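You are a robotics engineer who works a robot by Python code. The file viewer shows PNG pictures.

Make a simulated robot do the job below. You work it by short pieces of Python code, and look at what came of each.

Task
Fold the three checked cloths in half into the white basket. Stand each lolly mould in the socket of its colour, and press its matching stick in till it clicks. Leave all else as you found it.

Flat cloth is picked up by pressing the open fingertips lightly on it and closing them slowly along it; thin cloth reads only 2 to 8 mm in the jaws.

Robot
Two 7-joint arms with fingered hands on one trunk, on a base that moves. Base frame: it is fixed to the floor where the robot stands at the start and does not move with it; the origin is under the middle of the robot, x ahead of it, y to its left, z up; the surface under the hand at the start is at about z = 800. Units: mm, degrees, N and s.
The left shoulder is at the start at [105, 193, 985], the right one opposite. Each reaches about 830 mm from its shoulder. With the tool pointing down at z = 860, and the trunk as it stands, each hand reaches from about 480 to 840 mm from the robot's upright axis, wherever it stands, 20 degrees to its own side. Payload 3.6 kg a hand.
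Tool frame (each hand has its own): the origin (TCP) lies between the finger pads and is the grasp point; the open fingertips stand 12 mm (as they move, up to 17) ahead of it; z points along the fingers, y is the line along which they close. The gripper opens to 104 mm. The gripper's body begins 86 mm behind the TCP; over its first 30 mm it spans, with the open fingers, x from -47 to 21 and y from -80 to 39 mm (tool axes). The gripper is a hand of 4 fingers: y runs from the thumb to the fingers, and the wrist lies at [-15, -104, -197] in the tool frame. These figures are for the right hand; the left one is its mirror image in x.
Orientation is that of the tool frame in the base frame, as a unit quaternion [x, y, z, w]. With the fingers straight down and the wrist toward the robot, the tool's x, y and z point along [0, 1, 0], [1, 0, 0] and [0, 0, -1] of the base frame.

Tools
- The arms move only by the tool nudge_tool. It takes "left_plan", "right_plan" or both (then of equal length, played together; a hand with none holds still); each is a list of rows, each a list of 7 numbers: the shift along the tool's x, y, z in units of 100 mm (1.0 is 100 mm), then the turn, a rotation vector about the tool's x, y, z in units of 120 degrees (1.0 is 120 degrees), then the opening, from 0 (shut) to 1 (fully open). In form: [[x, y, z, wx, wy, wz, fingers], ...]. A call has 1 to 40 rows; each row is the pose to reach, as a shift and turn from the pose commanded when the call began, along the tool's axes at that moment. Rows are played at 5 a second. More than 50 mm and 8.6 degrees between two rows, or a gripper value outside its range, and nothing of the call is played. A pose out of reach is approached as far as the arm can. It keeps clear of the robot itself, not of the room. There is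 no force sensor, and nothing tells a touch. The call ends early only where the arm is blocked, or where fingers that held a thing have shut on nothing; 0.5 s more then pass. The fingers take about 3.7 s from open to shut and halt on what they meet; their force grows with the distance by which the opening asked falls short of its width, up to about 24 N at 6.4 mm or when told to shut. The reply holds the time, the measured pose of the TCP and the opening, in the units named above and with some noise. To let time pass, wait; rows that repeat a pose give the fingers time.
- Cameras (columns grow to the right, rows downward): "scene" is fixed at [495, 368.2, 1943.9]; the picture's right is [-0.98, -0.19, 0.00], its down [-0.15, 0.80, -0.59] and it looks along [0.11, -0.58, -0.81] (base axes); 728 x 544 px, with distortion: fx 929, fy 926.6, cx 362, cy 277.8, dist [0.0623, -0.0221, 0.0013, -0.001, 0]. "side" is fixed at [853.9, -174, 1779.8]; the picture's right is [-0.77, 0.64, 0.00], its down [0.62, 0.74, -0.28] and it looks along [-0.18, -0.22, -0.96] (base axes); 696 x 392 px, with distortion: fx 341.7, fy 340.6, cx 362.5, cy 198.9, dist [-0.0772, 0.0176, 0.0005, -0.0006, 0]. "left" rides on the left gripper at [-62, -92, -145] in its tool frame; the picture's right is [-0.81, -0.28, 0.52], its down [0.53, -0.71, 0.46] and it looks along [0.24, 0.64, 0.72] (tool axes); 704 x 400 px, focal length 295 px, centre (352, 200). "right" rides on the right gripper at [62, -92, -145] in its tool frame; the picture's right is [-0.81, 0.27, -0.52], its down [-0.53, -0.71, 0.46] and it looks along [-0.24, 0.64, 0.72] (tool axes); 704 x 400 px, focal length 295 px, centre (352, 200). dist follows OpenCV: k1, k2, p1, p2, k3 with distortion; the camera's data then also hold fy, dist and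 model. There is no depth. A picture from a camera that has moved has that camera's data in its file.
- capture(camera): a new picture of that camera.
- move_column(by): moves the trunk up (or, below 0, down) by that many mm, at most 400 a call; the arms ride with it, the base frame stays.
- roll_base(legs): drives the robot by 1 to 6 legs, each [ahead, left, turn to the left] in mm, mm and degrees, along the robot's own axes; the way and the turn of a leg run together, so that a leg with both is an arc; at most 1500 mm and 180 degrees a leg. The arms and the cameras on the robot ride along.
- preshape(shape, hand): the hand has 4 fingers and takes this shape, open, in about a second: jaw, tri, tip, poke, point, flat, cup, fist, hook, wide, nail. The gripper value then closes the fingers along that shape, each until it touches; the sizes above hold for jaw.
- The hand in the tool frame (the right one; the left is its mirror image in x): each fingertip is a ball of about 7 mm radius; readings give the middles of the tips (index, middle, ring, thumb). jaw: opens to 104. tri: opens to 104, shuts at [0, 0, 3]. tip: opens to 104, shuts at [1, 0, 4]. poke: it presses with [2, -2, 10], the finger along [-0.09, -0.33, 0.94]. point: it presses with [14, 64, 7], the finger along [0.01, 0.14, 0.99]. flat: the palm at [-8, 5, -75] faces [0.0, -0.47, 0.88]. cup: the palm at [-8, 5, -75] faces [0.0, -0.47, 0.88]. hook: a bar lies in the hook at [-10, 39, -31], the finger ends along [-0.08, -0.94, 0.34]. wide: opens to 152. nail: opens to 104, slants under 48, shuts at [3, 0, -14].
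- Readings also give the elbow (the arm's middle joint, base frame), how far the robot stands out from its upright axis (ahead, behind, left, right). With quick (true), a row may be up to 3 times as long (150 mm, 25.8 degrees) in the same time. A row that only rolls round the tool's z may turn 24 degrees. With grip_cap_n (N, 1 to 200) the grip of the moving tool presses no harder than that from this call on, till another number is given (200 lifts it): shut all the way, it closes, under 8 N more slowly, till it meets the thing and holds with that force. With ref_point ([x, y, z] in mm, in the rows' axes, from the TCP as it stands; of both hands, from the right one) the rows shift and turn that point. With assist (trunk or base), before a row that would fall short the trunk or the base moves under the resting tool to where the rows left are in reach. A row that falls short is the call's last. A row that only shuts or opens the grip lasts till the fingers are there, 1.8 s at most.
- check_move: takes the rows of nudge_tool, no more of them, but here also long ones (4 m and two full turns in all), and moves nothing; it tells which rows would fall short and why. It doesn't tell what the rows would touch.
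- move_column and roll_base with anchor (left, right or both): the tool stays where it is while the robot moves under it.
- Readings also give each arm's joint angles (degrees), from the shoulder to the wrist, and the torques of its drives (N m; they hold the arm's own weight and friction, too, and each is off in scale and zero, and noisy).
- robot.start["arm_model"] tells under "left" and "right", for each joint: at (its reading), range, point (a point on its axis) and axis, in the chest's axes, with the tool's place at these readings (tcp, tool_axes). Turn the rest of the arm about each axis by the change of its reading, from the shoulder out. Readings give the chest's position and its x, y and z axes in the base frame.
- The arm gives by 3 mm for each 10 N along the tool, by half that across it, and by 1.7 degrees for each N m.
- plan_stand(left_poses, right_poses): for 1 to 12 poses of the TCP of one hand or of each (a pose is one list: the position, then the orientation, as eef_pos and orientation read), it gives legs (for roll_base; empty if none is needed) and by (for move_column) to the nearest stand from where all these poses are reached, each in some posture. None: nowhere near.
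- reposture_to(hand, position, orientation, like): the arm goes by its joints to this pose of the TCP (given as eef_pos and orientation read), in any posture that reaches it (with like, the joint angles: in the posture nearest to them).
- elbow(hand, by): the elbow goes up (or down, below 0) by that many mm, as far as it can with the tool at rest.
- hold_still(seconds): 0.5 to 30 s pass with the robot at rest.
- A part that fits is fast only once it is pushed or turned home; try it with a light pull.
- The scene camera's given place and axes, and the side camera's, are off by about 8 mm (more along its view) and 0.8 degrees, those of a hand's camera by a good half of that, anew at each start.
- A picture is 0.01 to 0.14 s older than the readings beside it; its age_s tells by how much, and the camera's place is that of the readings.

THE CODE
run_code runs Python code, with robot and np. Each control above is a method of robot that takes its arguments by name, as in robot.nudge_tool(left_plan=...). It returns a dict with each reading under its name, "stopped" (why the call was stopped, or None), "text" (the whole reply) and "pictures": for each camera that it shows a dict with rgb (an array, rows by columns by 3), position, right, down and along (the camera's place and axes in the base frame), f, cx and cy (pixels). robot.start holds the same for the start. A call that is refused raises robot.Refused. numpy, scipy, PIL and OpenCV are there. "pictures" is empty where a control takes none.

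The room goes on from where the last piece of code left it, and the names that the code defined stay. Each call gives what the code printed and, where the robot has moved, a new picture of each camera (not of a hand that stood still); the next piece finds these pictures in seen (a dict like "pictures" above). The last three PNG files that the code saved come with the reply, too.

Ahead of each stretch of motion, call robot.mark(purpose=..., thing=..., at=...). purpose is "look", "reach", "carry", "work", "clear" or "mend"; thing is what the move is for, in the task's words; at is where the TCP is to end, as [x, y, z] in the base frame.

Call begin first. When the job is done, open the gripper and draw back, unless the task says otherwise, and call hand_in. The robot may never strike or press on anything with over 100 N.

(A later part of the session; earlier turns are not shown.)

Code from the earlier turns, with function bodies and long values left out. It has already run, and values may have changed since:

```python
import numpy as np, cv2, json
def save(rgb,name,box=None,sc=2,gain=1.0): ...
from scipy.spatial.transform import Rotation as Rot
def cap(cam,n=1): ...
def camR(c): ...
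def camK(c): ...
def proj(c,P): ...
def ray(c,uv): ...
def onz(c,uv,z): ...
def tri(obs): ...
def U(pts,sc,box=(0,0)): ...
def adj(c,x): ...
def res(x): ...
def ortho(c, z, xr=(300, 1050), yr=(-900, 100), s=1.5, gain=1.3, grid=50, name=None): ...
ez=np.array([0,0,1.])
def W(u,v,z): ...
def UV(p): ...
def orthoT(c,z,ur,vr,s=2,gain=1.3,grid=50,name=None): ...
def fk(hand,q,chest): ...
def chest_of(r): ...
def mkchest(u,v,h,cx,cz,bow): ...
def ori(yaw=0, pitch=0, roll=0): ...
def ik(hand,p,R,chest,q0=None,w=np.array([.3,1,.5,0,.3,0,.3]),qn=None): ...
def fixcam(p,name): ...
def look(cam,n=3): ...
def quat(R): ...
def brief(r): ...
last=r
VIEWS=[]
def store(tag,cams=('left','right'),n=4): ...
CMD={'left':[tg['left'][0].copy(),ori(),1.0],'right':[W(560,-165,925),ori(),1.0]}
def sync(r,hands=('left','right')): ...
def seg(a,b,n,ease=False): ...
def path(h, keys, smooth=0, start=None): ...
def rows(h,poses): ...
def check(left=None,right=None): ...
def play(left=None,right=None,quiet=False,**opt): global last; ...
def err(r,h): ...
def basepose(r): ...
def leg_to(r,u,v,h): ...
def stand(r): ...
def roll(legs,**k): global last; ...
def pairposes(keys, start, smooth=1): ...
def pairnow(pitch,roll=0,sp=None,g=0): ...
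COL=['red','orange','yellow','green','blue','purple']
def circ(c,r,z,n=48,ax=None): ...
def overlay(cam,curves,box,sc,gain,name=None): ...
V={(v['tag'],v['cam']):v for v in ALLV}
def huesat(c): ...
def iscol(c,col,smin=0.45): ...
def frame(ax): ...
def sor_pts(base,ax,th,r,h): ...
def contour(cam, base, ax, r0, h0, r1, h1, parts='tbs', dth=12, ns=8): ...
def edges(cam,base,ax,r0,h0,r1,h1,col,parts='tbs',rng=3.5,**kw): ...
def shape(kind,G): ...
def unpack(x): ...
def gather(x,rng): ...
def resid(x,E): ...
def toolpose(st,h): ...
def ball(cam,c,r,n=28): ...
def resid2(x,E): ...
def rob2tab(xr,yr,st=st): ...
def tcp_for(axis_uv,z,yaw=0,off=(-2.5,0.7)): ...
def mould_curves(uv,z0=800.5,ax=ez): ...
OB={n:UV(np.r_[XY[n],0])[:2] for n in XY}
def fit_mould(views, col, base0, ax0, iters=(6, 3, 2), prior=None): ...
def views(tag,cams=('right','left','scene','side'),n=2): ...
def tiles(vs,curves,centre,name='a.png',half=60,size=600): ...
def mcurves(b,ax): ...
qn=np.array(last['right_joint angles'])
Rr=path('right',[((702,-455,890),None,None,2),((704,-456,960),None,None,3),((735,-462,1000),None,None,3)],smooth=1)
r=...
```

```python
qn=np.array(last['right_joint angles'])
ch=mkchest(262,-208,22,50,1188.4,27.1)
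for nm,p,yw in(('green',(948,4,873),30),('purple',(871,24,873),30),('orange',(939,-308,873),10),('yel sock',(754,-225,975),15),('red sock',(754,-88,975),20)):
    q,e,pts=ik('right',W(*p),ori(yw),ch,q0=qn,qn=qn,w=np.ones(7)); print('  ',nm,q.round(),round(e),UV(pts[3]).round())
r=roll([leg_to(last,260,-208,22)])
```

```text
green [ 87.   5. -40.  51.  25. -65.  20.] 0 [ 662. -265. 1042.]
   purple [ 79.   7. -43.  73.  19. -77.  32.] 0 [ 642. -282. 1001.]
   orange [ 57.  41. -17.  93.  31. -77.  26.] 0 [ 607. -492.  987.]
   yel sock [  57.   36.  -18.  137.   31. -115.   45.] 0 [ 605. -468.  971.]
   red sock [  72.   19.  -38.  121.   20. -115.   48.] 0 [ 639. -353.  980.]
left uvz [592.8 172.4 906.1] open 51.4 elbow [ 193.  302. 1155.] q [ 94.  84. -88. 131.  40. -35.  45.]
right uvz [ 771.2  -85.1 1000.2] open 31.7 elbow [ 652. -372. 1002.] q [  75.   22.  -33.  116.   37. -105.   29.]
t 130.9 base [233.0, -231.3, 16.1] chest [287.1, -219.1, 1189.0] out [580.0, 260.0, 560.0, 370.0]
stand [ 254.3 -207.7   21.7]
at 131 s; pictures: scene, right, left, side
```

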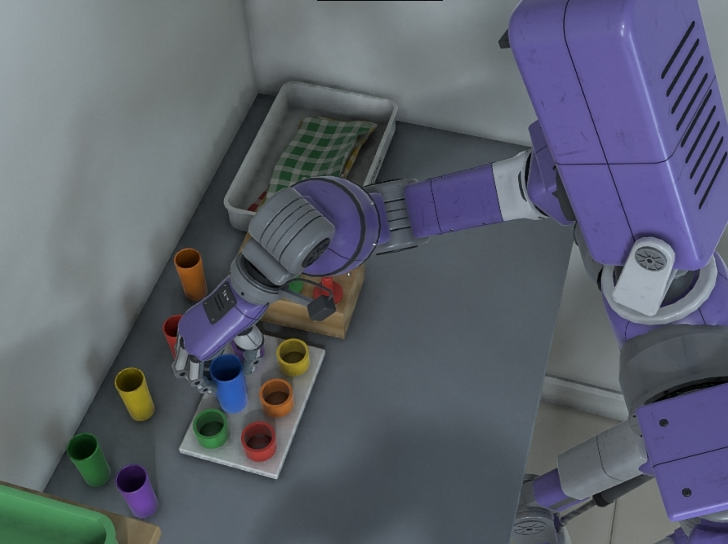

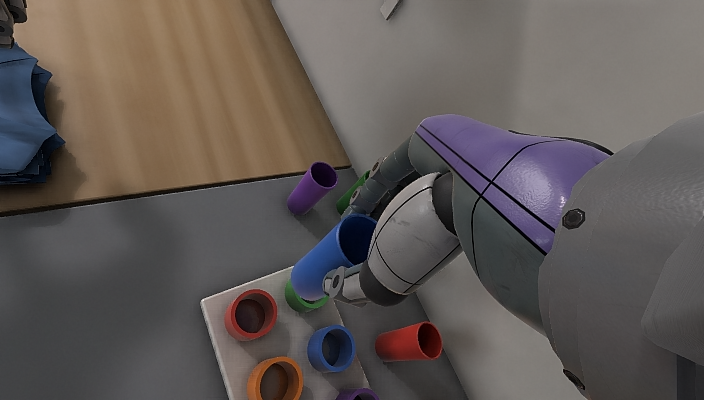

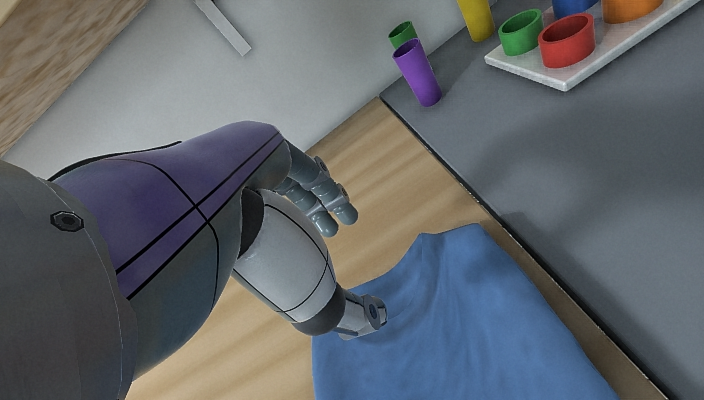

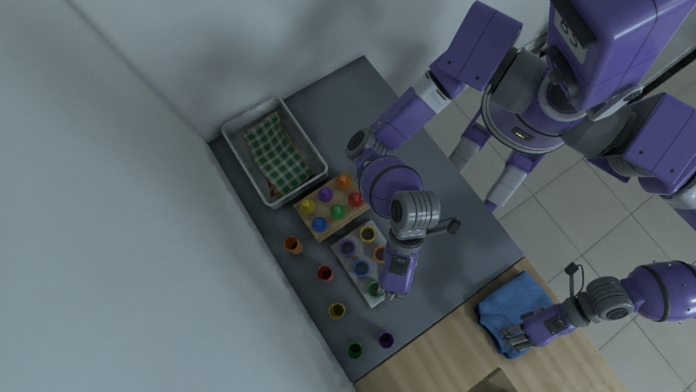

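```python
def align(a,b):
    v=np.cross(a,b); s=np.linalg.norm(v); return Rot.from_rotvec(v/s*np.arctan2(s,a@b)).as_matrix() if s>1e-9 else np.eye(3)
def pose_for(held,uvz,yaw,up=ez):
    bt,at=held; R=ori(yaw); R=align(R@at,up)@R
    return tuple(UV(W(*uvz)-R@bt)),R
def in_tool(b,ax):
    p,R=toolpose(last,'right'); bt,at=R.T@(b-p),R.T@ax; print('in tool',bt,np.degrees(at[:2])); return bt,at
def from_tool(held):
    p,R=toolpose(last,'right'); return p+R@held[0],R@held[1]
def armclear(poses):
    ch=chest_of(last); q=np.array(last['right_joint angles'],float); out=[]
    tops=[W(*OB['k_'+c],911) for c in COL]
    for p,R,g in poses[::3]+[poses[-1]]:
        q,e,pts=ik('right',p,R,ch,q0=q,qn=q,w=np.ones(7)); el,wr=pts[3],pts[5]
        d=min(min(np.linalg.norm(el-t)-72,min(np.linalg.norm(el+(wr-el)*s-t) for s in(.4,.55,.7))-66) for t in tops); out.append(round(d))
    return out
HELD=(np.array([-3.8,0.8,72.1]),np.array([0.012,0.003,-1.0])/np.linalg.norm([0.012,0.003,-1.0]))
sk=OB['s_blue']
p1,R1=pose_for(HELD,(*sk,875),20); p2,R2=pose_for(HELD,(*sk,852),20)
Rr=path('right',[(p1,R1,None,5),(p2,R2,None,3)],smooth=1)
print(check(right=Rr)[:40],armclear(Rr))
r=play(right=Rr); err(r,'right')
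def scurves(c): return [circ(W(*OB['s_'+c],0),18.3,841.6,30)]
vs=views('blue_over'); b,ax=fit_mould(vs,'blue',*from_tool(HELD)); print('off',UV(b)[:2]-sk); HELD=in_tool(b,ax); tiles(vs,mcurves(b,ax)+scurves('blue'),b+20*ax)
```

```text
every row is in reach
right fingertips a [47, 55, 63, 65]
right joints allow a turn about the tool's z of: [30.0, -210.0]
left uvz [592.4 172.4 906.3] open 51.4 elbow [ 193.  302. 1155.] q [ 94.  84. -88. 131.  40. -35.  45.]
right uvz [ 820.2 -156.3  923.8] open 32.2 elbow [ 616. -428.  968.] q [ 63.  30. -29. 115.  25. -97.  38.]
t 132.9 base [233.0, -231.4, 16.1] chest [286.7, -219.2, 1189.0] out [600.0, 260.0, 560.0, 410.0]
right dev [-0.1  0.  -0.3] rot [ 0.   0.  -0.1] tq [13.8, 2.17, 4.75, 4.09, -0.43, 0.63, -0.01] tips [[6.0, 21.9, 4.5], [-10.8, 21.9, 3.0], [-28.1, 17.5, -0.3], [1.0, -25.1, 3.2]] open 32.2
blue bottom [ 822.  -158.2  849.6] top [ 824.  -159.   934.1] tilt [ 1.3 -0.5] sd [0.3 0.3 0.4] [('right', 23), ('scene', 38)]
off [-0.2  0.5]
in tool [-3.3  0.9 74.2] [-0.2  1.2]
at 133 s; pictures: scene, right, side, a.png
```

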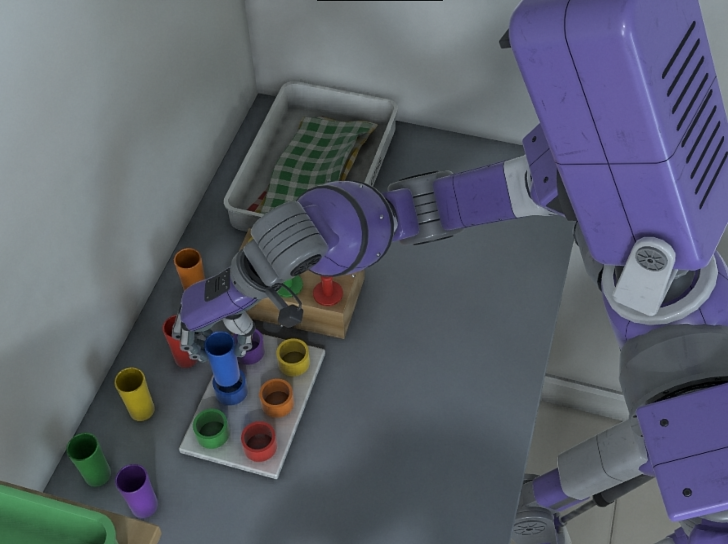

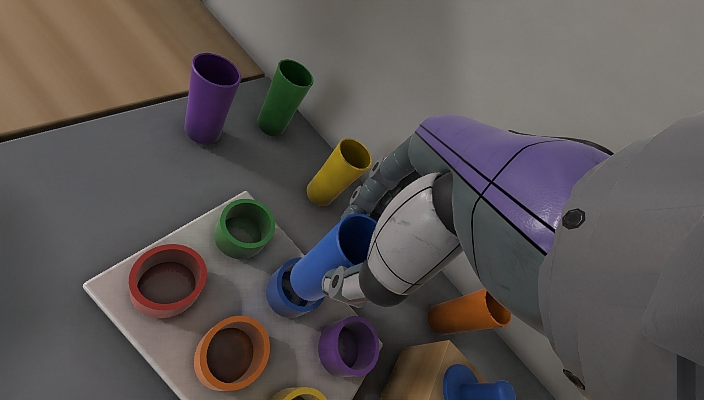

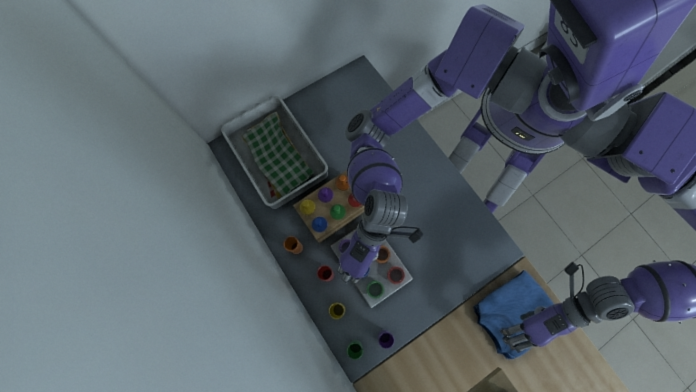

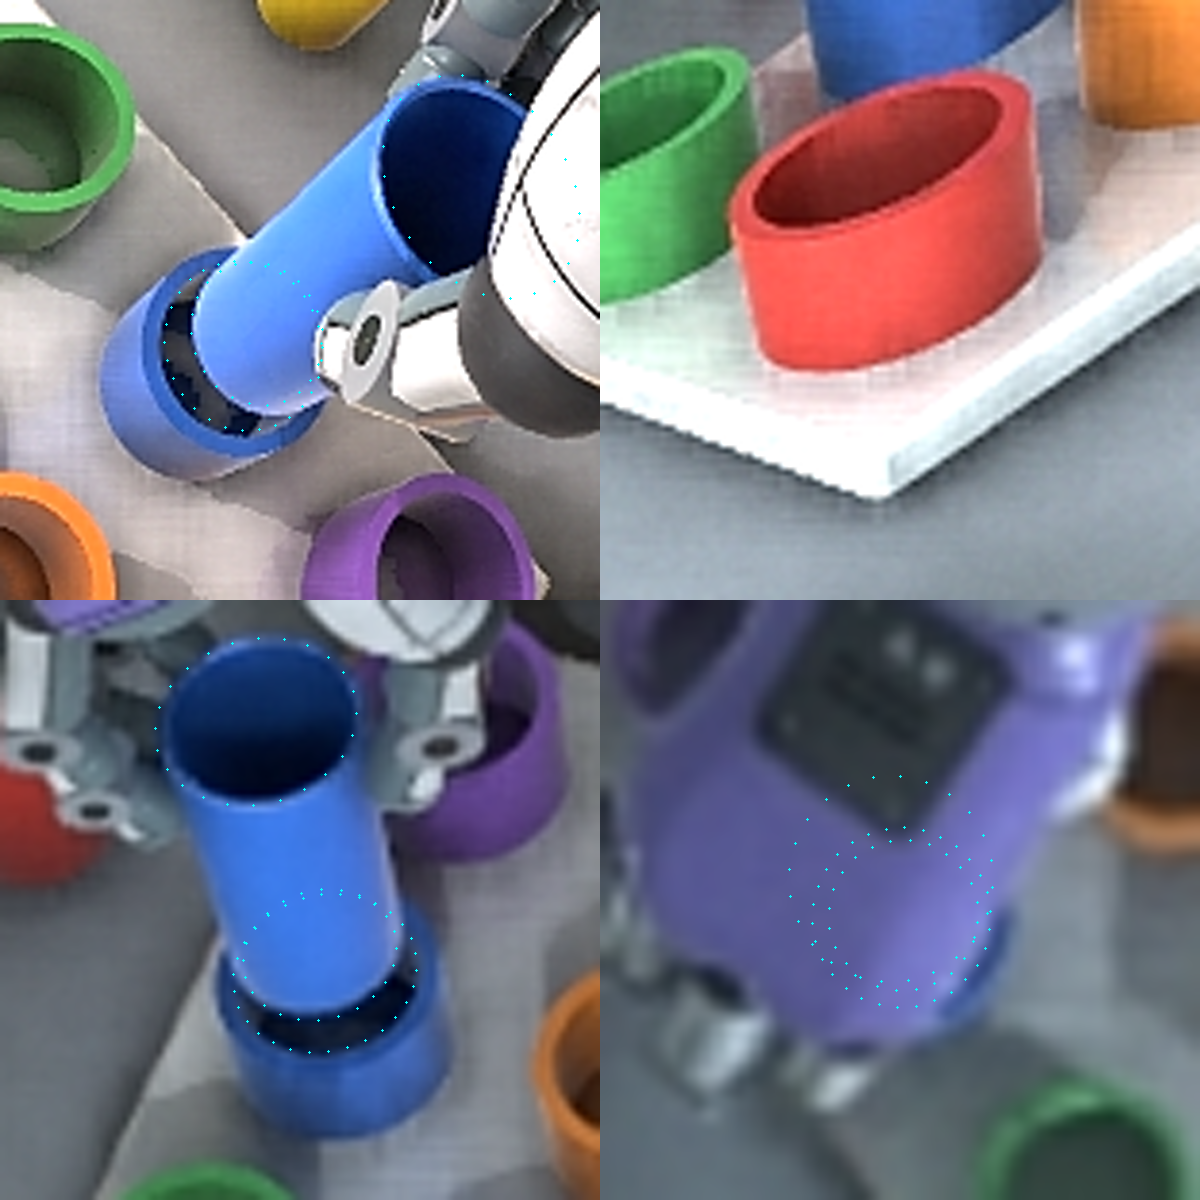

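```python
c=UV(CMD['right'][0])
Rr=path('right',[((c[0],c[1],905),None,None,3),((c[0],c[1],889),None,None,2),((c[0],c[1],884.5),None,None,2)])
r=play(right=Rr); err(r,'right')
```

```text
right joints allow a turn about the tool's z of: [40.0, -210.0]
left uvz [592.2 172.5 906.3] open 51.4 elbow [ 193.  302. 1155.] q [ 94.  84. -88. 131.  40. -35.  45.]
right uvz [ 820.5 -156.   886.3] open 32.2 elbow [ 600. -435.  955.] q [ 58.  30. -30. 113.  22. -91.  38.]
t 134.7 base [232.9, -231.3, 16.1] chest [286.4, -219.2, 1189.1] out [600.0, 260.0, 570.0, 410.0]
right dev [0.3 0.4 1.8] rot [ 0.2 -0.2 -0.1] tq [11.83, 2.64, 3.93, 3.63, -0.21, 0.27, -0.04] tips [[6.0, 21.9, 4.5], [-10.8, 21.9, 3.0], [-28.1, 17.5, -0.3], [0.3, -23.1, 2.7]] open 32.2
at 135 s; pictures: scene, right, side
```

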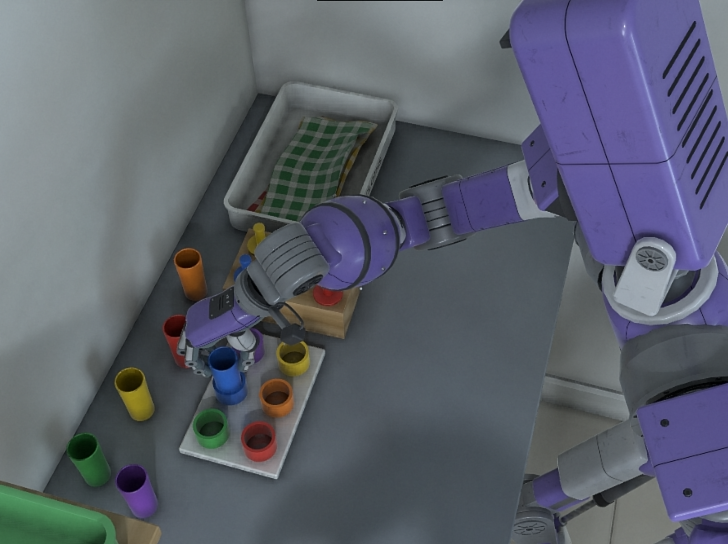

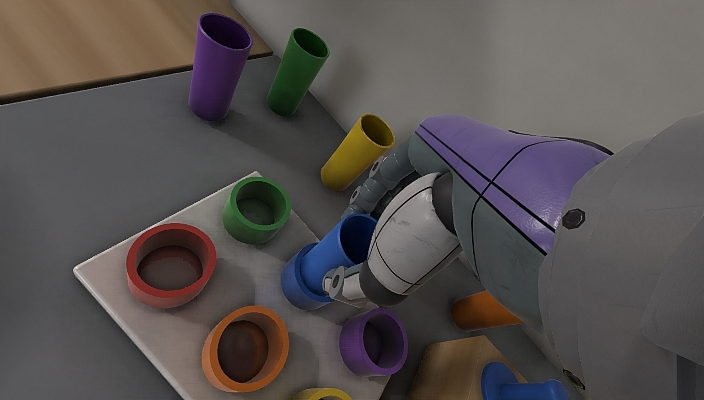

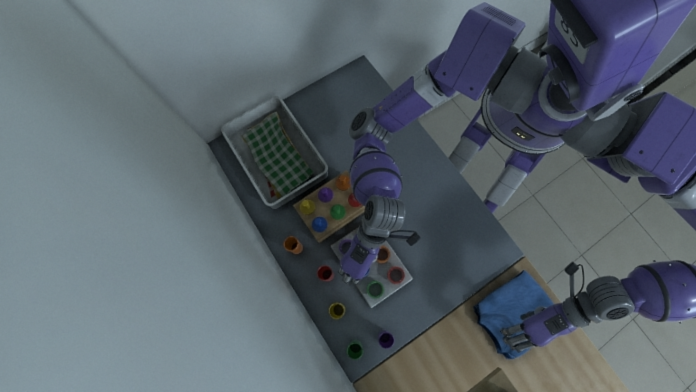

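```python
def release(z=922,g=0.46,thing=''):
    c=UV(CMD['right'][0]); robot.mark(purpose='clear',thing=thing,at=W(c[0],c[1],z).round().tolist())
    return play(right=path('right',[((c[0],c[1],c[2]+1.3),None,g,3),((c[0],c[1],z),None,g+0.03,3)]),quiet=True)
def nrows(a,b,v=32,ang=0): return int(max(np.ceil(np.linalg.norm(np.array(a)-np.array(b))/v),np.ceil(abs(ang)/7),1))
def reach_mould(col,yaw,zc=928):
    c=UV(CMD['right'][0]); pb=tcp_for(OB['m_'+col],873,yaw,off=(-3.0,1.0))
    robot.mark(purpose='reach',thing=col+' lolly mould',at=W(*pb).round().tolist())
    P=path('right',[((pb[0],pb[1],zc),ori(yaw),0.52,nrows(c,(pb[0],pb[1],zc))+1),((pb[0],pb[1],905),None,None,2)],smooth=1)
    print(check(right=P)[:40],armclear(P)); r=play(right=P); sync(r,('right',))
    return pb
def grip_mould(col,yaw):
    pb=tcp_for(OB['m_'+col],873,yaw,off=(-3.0,1.0))
    r=play(right=path('right',[(tuple(pb),ori(yaw),0.50,4),(None,None,0.22,1),(None,None,0.22,1)]),grip_cap_n=8,quiet=True); err(r,'right'); return r
release(thing='blue lolly mould')
pb=reach_mould('purple',25)
vs=views('purple_pre',('right','scene','left')); b,ax=fit_mould(vs,'purple',W(*OB['m_purple'],800.5),ez); print(OB['m_purple']); tiles(vs,mcurves(b,ax),b+50*ax)
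b,ax=fit_mould(vs,'blue',W(*OB['s_blue'],813.8),ez)
```

```text
every row is in reach
right fingertips a [54, 47, 71, 72]
right joints allow a turn about the tool's z of: [70.0, -80.0]
left uvz [592.4 172.4 906.3] open 51.4 elbow [ 193.  302. 1155.] q [ 93.  84. -88. 131.  40. -35.  45.]
right uvz [869.   27.2 905.8] open 53.0 elbow [ 642. -269. 1013.] q [ 81.   4. -42.  74.  16. -83.  36.]
t 139.5 base [232.9, -231.3, 16.1] chest [286.6, -219.2, 1189.3] out [720.0, 260.0, 560.0, 270.0]
purple bottom [872.6  24.3 800.4] top [870.7  24.5 884.9] tilt [-1.3  0.2] sd [0.4 0.3 0.2] [('right', 17), ('scene', 43), ('left', 48)]
[871.3  24.4]
blue bottom [ 815.1 -153.5  812.3] top [ 822.8 -159.7  896.3] tilt [ 5.3 -4.2] sd [0.6 0.8 0.5] [('scene', 13), ('left', 10)]
at 140 s; pictures: scene, right, side, a.png
```

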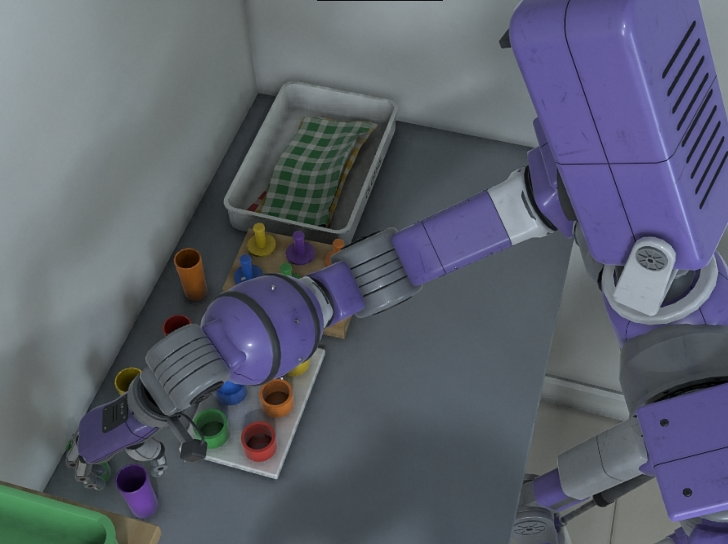

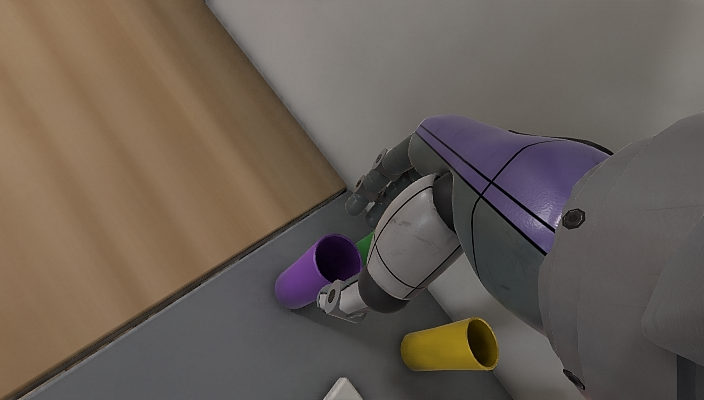

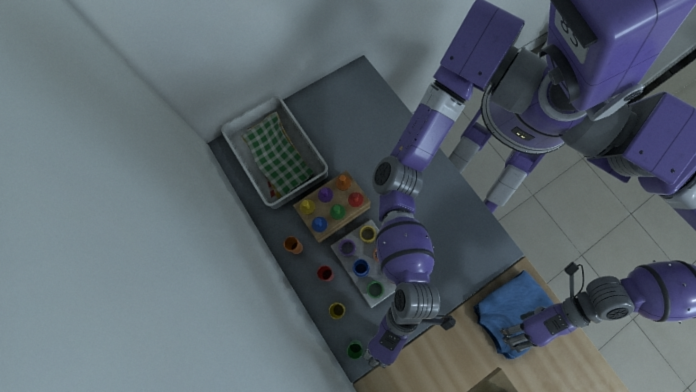

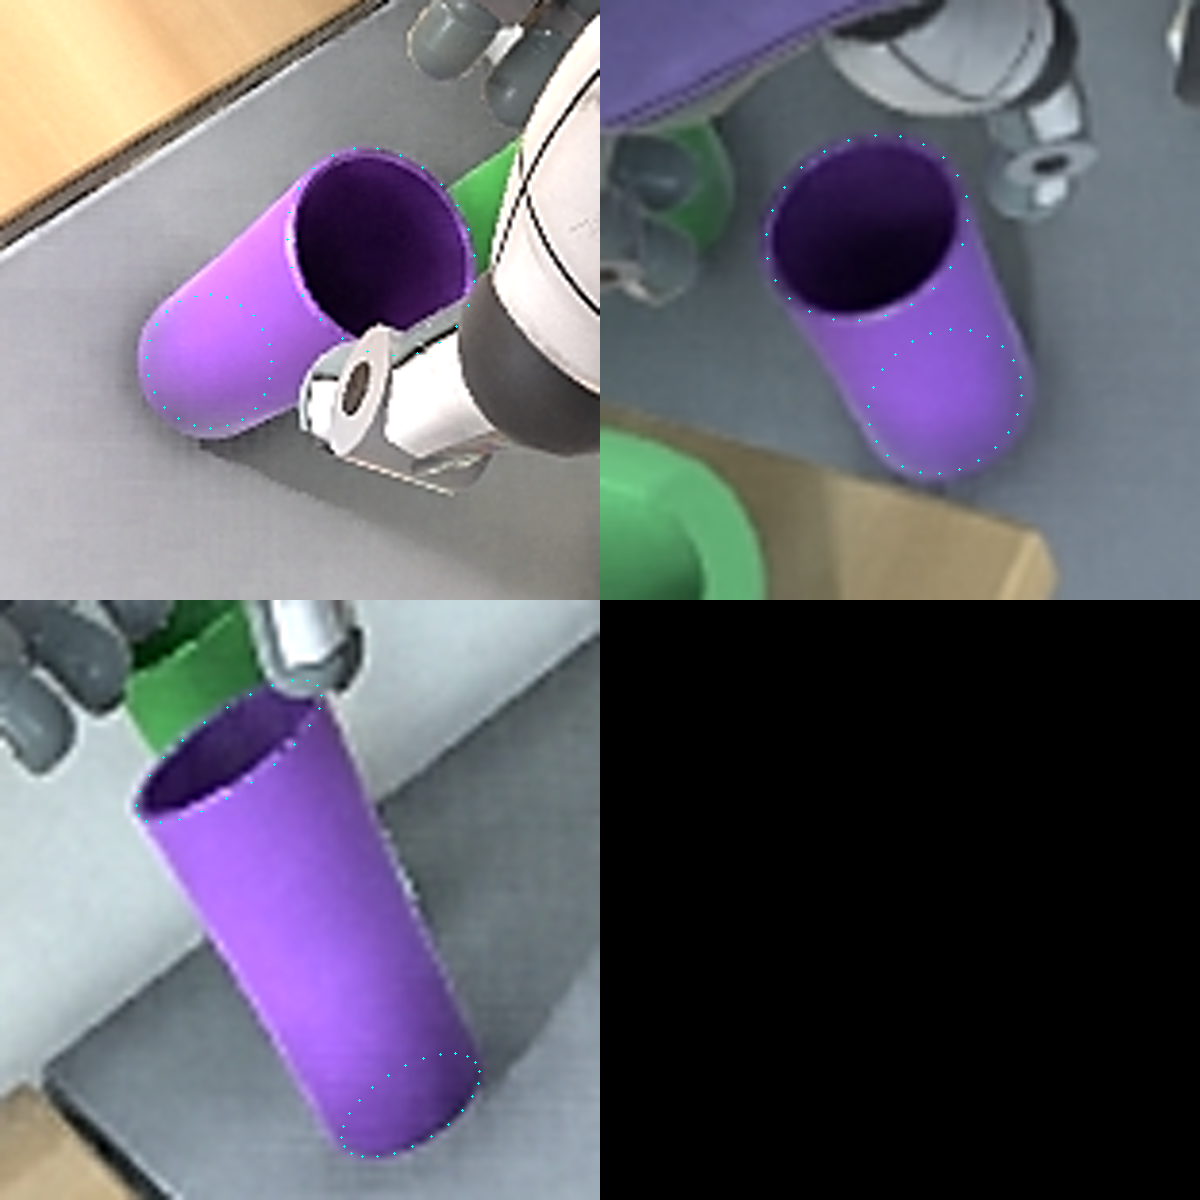

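```python
NOM=(np.array([-3.3,0.8,72.3]),np.array([0,0,-1.]))
def carry_mould(col,yaw,ztop=985,via=None):
    global HELD
    vs=views(col+'_grip',('right','scene','left')); b,ax=fit_mould(vs,col,*from_tool(NOM),prior=1.2); HELD=in_tool(b,ax)
    HELD=(np.r_[HELD[0][:2],72.3],(HELD[1]+NOM[1])/np.linalg.norm(HELD[1]+NOM[1]))
    sk=OB['s_'+col]; c=UV(CMD['right'][0]); p2,R2=pose_for(HELD,(*sk,853),yaw); p2=np.array(p2)
    robot.mark(purpose='carry',thing=col+' lolly mould',at=W(p2[0],p2[1],886).round().tolist())
    a=np.r_[c[:2]+0.12*(p2[:2]-c[:2]),ztop]; e=np.r_[p2[:2],ztop]
    keys=[((c[0],c[1],890),None,None,2),(tuple(a),None,None,nrows((*c[:2],890),a,30)),(tuple(e),R2,None,nrows(a,e,32))]
    keys+=[((p2[0],p2[1],max(ztop-25,p2[2]+8)),None,None,2),(tuple(p2),None,None,3)]
    P=path('right',keys,smooth=1); print(check(right=P)[:40],armclear(P)); r=play(right=P); err(r,'right')
    vs=views(col+'_over',('right','scene','left')); b,ax=fit_mould(vs,col,*from_tool(HELD),prior=0.8,iters=(4,2,2)); off=UV(b)[:2]-sk; print('off',off); HELD=in_tool(b,ax)
    tiles(vs[:2],mcurves(b,ax)+scurves(col),b+20*ax); return off
r=grip_mould('purple',25)
if 28<r['right_opening']<37: off=carry_mould('purple',15)
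```

```text
right dev [-0.4 -0.2 -0.2] rot [ 0.2 -0.1  0.3] tq [18.19, -1.86, 3.92, 5.4, -0.35, 0.63, -0.02] tips [[5.5, 22.8, 4.5], [-11.8, 22.9, 3.3], [-28.6, 18.5, 0.1], [-0.2, -22.8, 1.9]] open 32.9
purple bottom [872.2  23.9 801.4] top [872.   24.6 885.9] tilt [-0.1  0.5] sd [0.4 0.3 0.3] [('right', 12), ('scene', 38), ('left', 41)]
in tool [-4.   1.7 71.4] [0.6 0.3]
every row is in reach
right fingertips a [69, 69, 62, 49, 65, 88, 79, 79]
right joints allow a turn about the tool's z of: [30.0, -220.0]
left uvz [592.4 172.4 906.3] open 51.4 elbow [ 193.  302. 1155.] q [ 94.  84. -88. 131.  40. -35.  45.]
right uvz [ 819.1 -224.5  924.7] open 32.4 elbow [ 600. -490.  980.] q [ 57.  41. -24. 121.  30. -96.  42.]
t 146.1 base [233.0, -231.3, 16.1] chest [286.7, -219.2, 1188.7] out [570.0, 260.0, 560.0, 460.0]
right dev [ 0.5 -0.6 -0.6] rot [ 0.2 -0.   0.4] tq [11.9, 5.49, 5.25, 3.72, -0.46, 0.63, -0.02] tips [[5.5, 22.8, 4.5], [-11.8, 22.9, 3.3], [-28.6, 18.5, 0.1], [-0.4, -22.2, 3.0]] open 32.4
purple bottom [ 820.6 -227.4  852.8] top [ 823.1 -226.8  937.3] tilt [1.7 0.5] sd [0.4 0.3 0.5] [('right', 15), ('scene', 44)]
off [-0.7 -0.5]
in tool [-3.8  0.5 71.8] [0.5 2. ]
at 146 s; pictures: scene, right, side, a.png
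```

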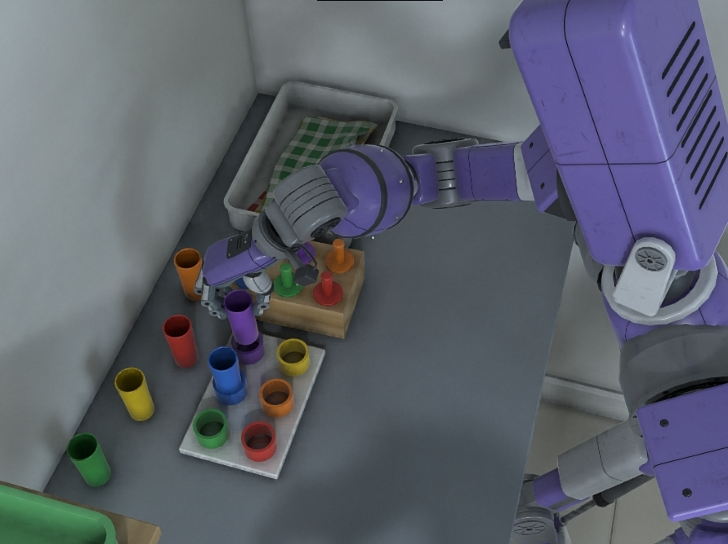

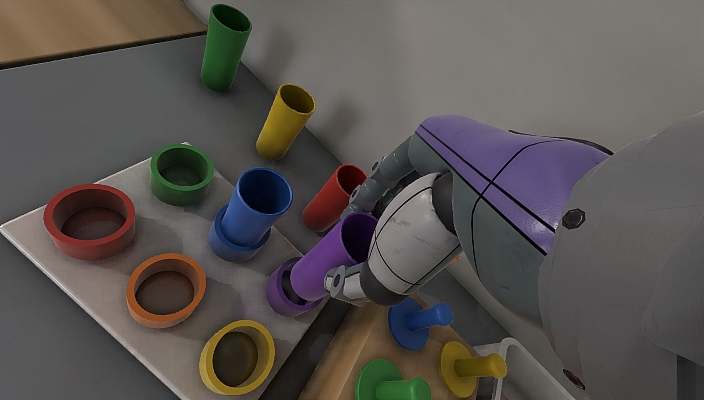

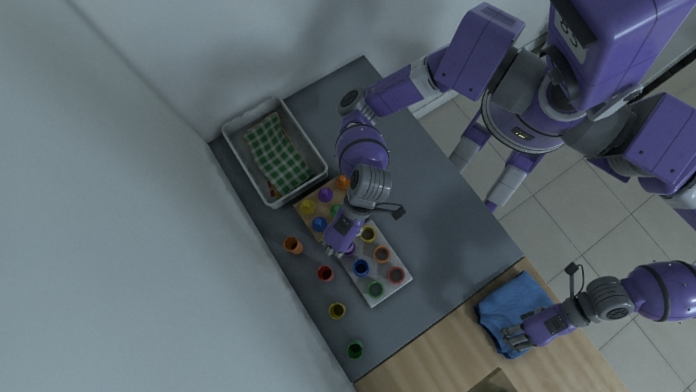

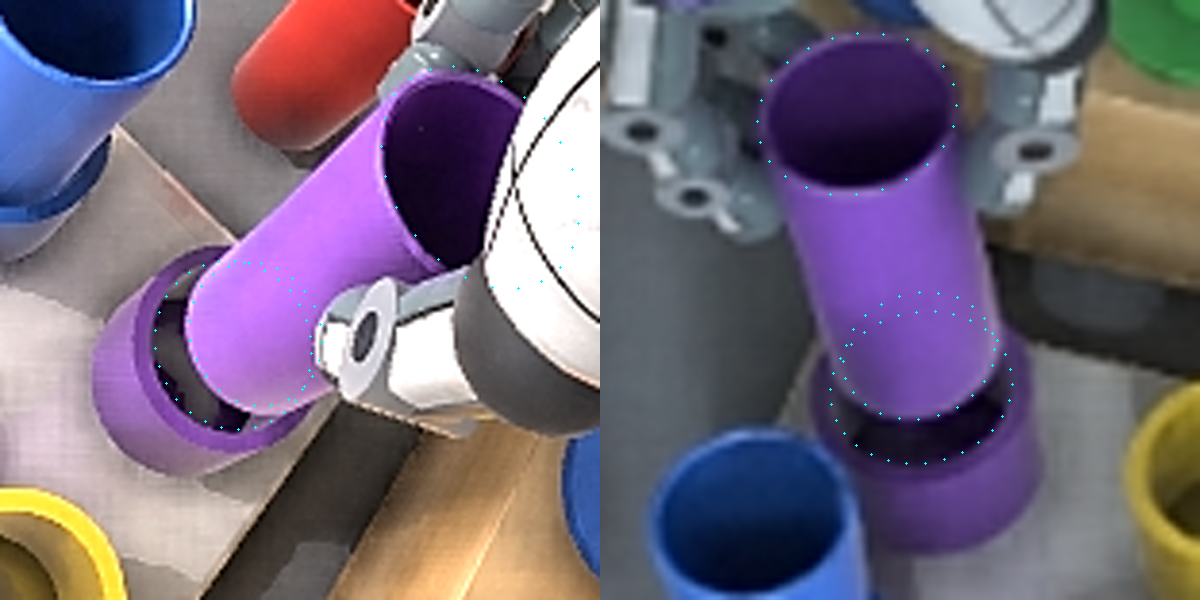

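```python
def seat(off,zend=884.8):
    c=UV(CMD['right'][0]); c[:2]-=0.7*np.array(off)
    r=play(right=path('right',[((c[0],c[1],c[2]-6),None,None,1),((c[0],c[1],zend+17),None,None,2),((c[0],c[1],zend+4),None,None,2),((c[0],c[1],zend),None,None,2)]),quiet=True); err(r,'right')
    dz=r['right_eef_pos'][2]-zend; return (not r['stopped']) and dz<3.5
def mpose(col,z,yaw,pitch): 
    R=ori(yaw,pitch); return UV(W(*OB['m_'+col],z)-ori(yaw)@np.array([-3.3,1.0+3.5*np.sin(np.radians(pitch)),0])),R
def reach_mould(col,yaw,pitch=0,zc=928,g=0.5):
    c=UV(CMD['right'][0]); pb,R=mpose(col,873,yaw,pitch)
    robot.mark(purpose='reach',thing=col+' lolly mould',at=W(*pb).round().tolist())
    P=path('right',[((pb[0]-2,pb[1],zc),R,g,nrows(c,(pb[0],pb[1],zc))+1),((pb[0],pb[1],905),None,None,2)],smooth=1)
    print(check(right=P)[:40],armclear(P)); r=play(right=P); sync(r,('right',))
    vs=views(col+'_pre',('right','scene','left')); b,ax=fit_mould(vs,col,W(*OB['m_'+col],800.5),ez); print(OB['m_'+col]); tiles(vs[:2],mcurves(b,ax),b+70*ax,half=80)
if seat(off):
    release(thing='purple lolly mould'); reach_mould('green',8,10,g=0.46)
```

```text
right dev [ 1.  -0.4  1. ] rot [ 0.3 -0.1  0.5] tq [10.47, 4.75, 4.62, 3.41, -0.46, 0.47, -0.02] tips [[5.5, 22.8, 4.5], [-11.8, 22.9, 3.3], [-28.6, 18.5, 0.1], [-0.4, -22.2, 3.0]] open 32.4
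every row is in reach
right fingertips a [76, 49, 48, 78, 81]
right joints allow a turn about the tool's z of: [40.0, -80.0]
left uvz [592.4 172.4 906.3] open 51.4 elbow [ 193.  302. 1155.] q [ 94.  84. -88. 132.  40. -35.  45.]
right uvz [946.6   4.8 903.8] open 48.2 elbow [ 648. -261. 1026.] q [ 84.   4. -43.  62.   3. -74.  50.]
t 153.1 base [233.0, -231.3, 16.1] chest [286.8, -219.1, 1188.5] out [770.0, 260.0, 570.0, 270.0]
green bottom [948.9   1.7 800.4] top [948.1   1.8 884.9] tilt [-0.5  0. ] sd [0.4 0.3 0.3] [('right', 10), ('scene', 38), ('left', 42)]
[948.5   1.6]
at 153 s; pictures: scene, right, side, a.png
```

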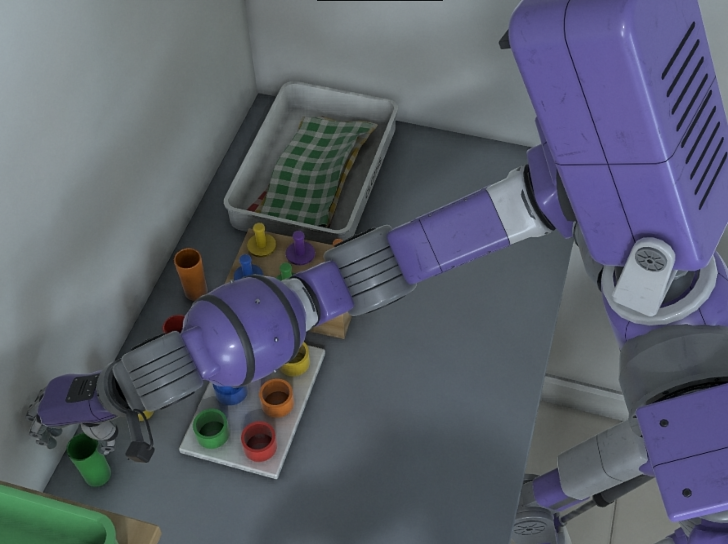

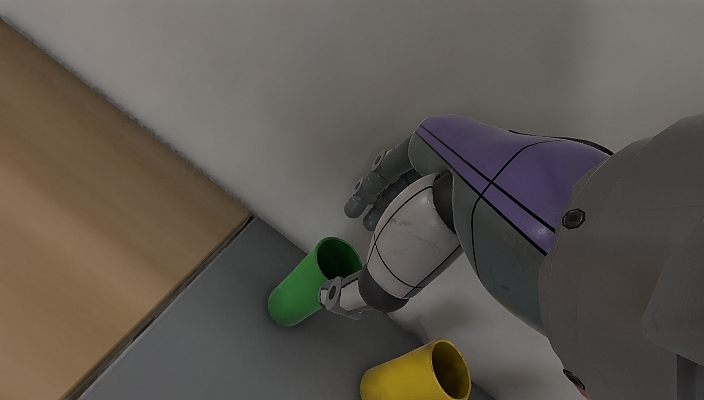

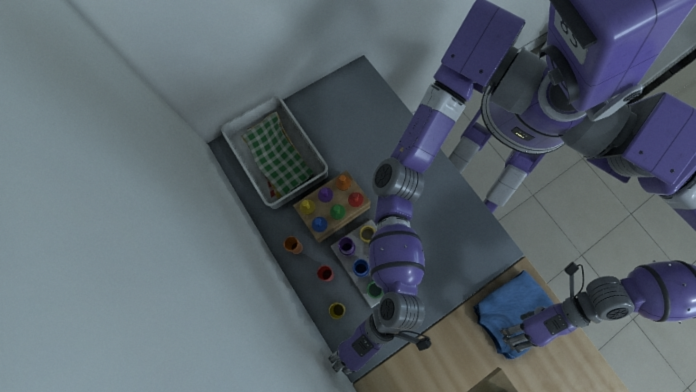

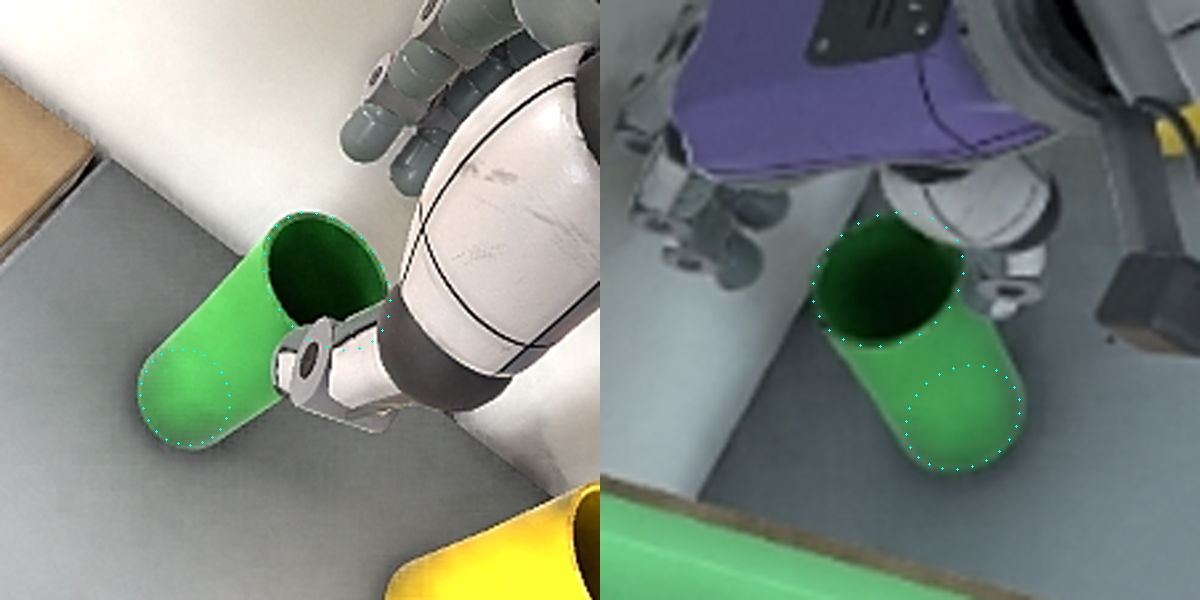

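```python
def grip_mould(col,yaw,pitch=0,z=873):
    global NOM,ZP
    pb,R=mpose(col,z,yaw,pitch); ZP=z
    r=play(right=path('right',[(tuple(pb),R,None,4),(None,None,0.22,1),(None,None,0.22,1)]),grip_cap_n=8,quiet=True); err(r,'right')
    p,R=toolpose(r,'right'); NOM=(R.T@(W(*OB['m_'+col],800.6)-p),R.T@ez); return r
def carry_mould(col,yaw,ztop=985):
    global HELD,ZEND
    vs=views(col+'_grip',('right','scene','left')); b,ax=fit_mould(vs,col,*from_tool(NOM),prior=1.2); b[2]=800.6; HELD=in_tool(b,ax)
    HELD=(HELD[0],(HELD[1]+NOM[1])/np.linalg.norm(HELD[1]+NOM[1]))
    sk=OB['s_'+col]; c=UV(CMD['right'][0]); pitch=np.degrees(np.arcsin(NOM[1][1]))
    R2=ori(yaw,pitch); R2=align(R2@HELD[1],ez)@R2; p2=UV(W(*sk,853)-R2@HELD[0]); ZEND=p2[2]-853+813.8-1.3
    robot.mark(purpose='carry',thing=col+' lolly mould',at=W(p2[0],p2[1],ZEND).round().tolist())
    a=np.r_[c[:2]+0.12*(p2[:2]-c[:2]),ztop]; e=np.r_[p2[:2],ztop]
    keys=[((c[0],c[1],890),None,None,2),(tuple(a),None,None,nrows((*c[:2],890),a,30)),(tuple(e),R2,None,nrows(a,e,32))]
    keys+=[((p2[0],p2[1],ztop-25),None,None,2),(tuple(p2),None,None,3)] if ztop>960 else [(tuple(p2),None,None,3)]
    P=path('right',keys,smooth=1); print(check(right=P)[:40],armclear(P)); r=play(right=P); err(r,'right')
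    vs=views(col+'_over',('right','scene','left')); b,ax=fit_mould(vs,col,*from_tool(HELD),prior=0.8,iters=(4,2,2)); off=UV(b)[:2]-sk; print('off',off,'zend',ZEND); HELD=in_tool(b,ax)
    tiles(vs[:2],mcurves(b,ax)+scurves(col),b+20*ax); return off
r=grip_mould('green',8,10,871)
if 28<r['right_opening']<38: off=carry_mould('green',12,ztop=940)
```

```text
right dev [-0.2 -0.4  0.7] rot [-0.1 -0.1  0.2] tq [19.18, -1.56, 3.39, 5.4, -0.54, 0.53, 0.0] tips [[6.0, 22.8, 4.3], [-10.9, 24.0, 3.5], [-28.7, 20.2, 1.1], [-0.2, -23.4, 3.3]] open 34.3
green bottom [950.3   3.  801.2] top [948.4   0.5 885.7] tilt [-1.3 -1.7] sd [0.4 0.3 0.3] [('right', 12), ('scene', 29), ('left', 39)]
in tool [-1.8 -8.7 70.7] [-1.6  8.5]
every row is in reach
right fingertips a [78, 69, 46, 50, 51]
right joints allow a turn about the tool's z of: [30.0, -230.0]
left uvz [592.4 172.5 906.3] open 51.4 elbow [ 193.  302. 1155.] q [ 94.  84. -88. 131.  40. -35.  45.]
right uvz [818.6 -89.5 925.4] open 32.4 elbow [ 621. -374.  963.] q [ 67.  21. -42. 112.   6. -98.  51.]
t 158.4 base [232.9, -231.3, 16.1] chest [286.7, -219.2, 1189.0] out [620.0, 260.0, 560.0, 360.0]
right dev [-0.1 -0.7  1.3] rot [-0.1  0.1  0.1] tq [14.21, 0.25, 4.46, 4.11, -0.67, 0.63, 0.0] tips [[6.0, 22.8, 4.3], [-10.9, 24.0, 3.5], [-28.5, 18.0, 0.0], [-0.2, -23.4, 3.3]] open 32.4
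green bottom [822.1 -91.5 855.1] top [822.3 -92.6 939.6] tilt [ 0.1 -0.8] sd [0.4 0.3 0.4] [('right', 17), ('scene', 31), ('left', 7)]
off [ 0.1 -0.6] zend 883.6125916943806
in tool [-1.7 -8.3 69.9] [-1.6  9.1]
at 158 s; pictures: scene, right, side, a.png
```

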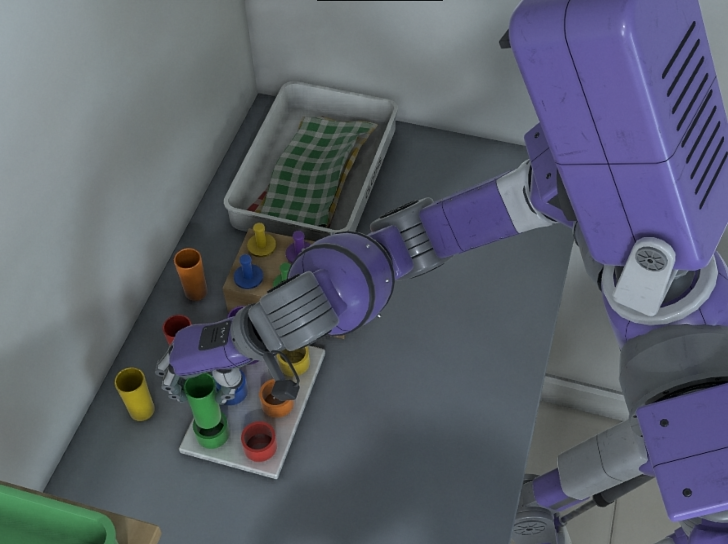

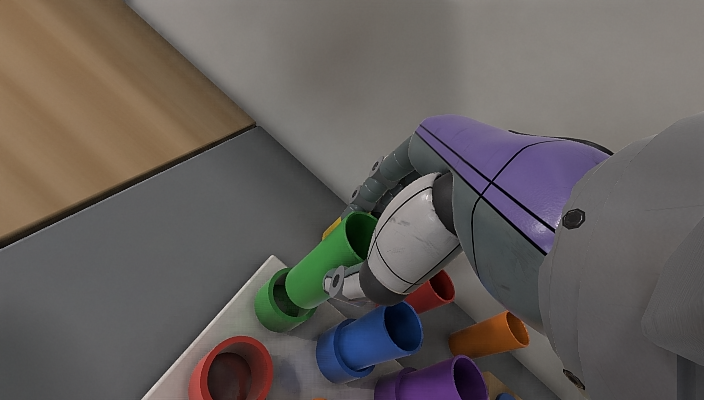

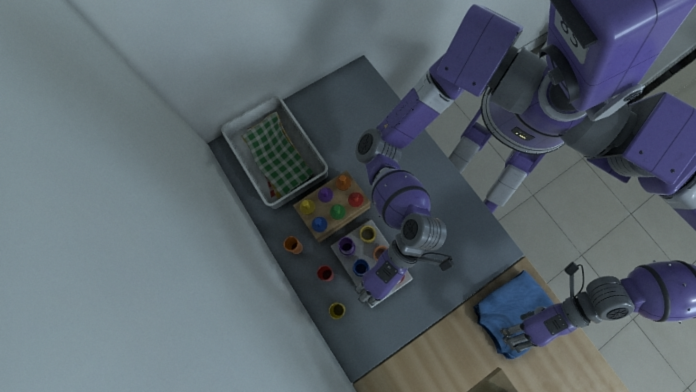

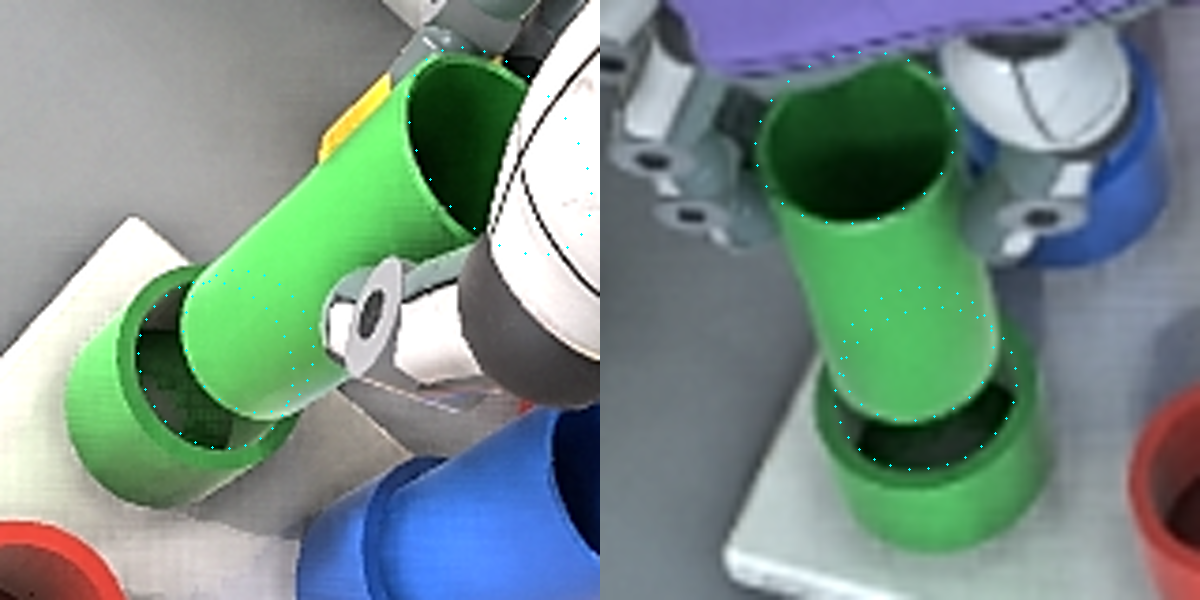

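```python
if seat(off,ZEND-0.8):
    release(thing='green lolly mould',z=925); reach_mould('yellow',10,3)
R2=ori(8,3); p=W(750,-224,985)
print(check(right=[[p,R2,0.3],[p-100*ez,R2,0.3]])[:200])
```

```text
right dev [-0.2 -0.   2.3] rot [-0.1  0.1  0.1] tq [12.42, 0.71, 4.08, 4.03, -0.52, 0.43, -0.01] tips [[6.0, 22.8, 4.3], [-10.9, 24.0, 3.5], [-28.5, 18.0, 0.0], [-0.2, -23.4, 3.3]] open 32.6
every row is in reach
right fingertips a [48, 50, 52, 52]
right joints allow a turn about the tool's z of: [80.0, -90.0]
left uvz [592.4 172.5 906.3] open 51.4 elbow [ 193.  302. 1156.] q [ 93.  84. -88. 131.  40. -35.  45.]
right uvz [931.2 -99.4 905.5] open 50.6 elbow [ 651. -347. 1000.] q [ 76.  18. -36.  82.  14. -84.  41.]
t 164.2 base [233.0, -231.3, 16.1] chest [286.6, -219.2, 1189.4] out [730.0, 260.0, 560.0, 350.0]
yellow bottom [ 934.5 -102.1  800.6] top [ 932.3 -101.8  885.1] tilt [-1.5  0.2] sd [0.3 0.2 0.4] [('right', 36), ('scene', 47), ('left', 28)]
[ 933.4 -102.4]
every row is in reach
right fingertips at the last pose, as now bent (base frame): [[757.0, -288.0, 883.0], [758.0, -305.0, 883.0], [760.0, -322.0, 887.0], [692.0, -297.0, 880.0]]
at 164 s; pictures: scene, right, side, a.png
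```

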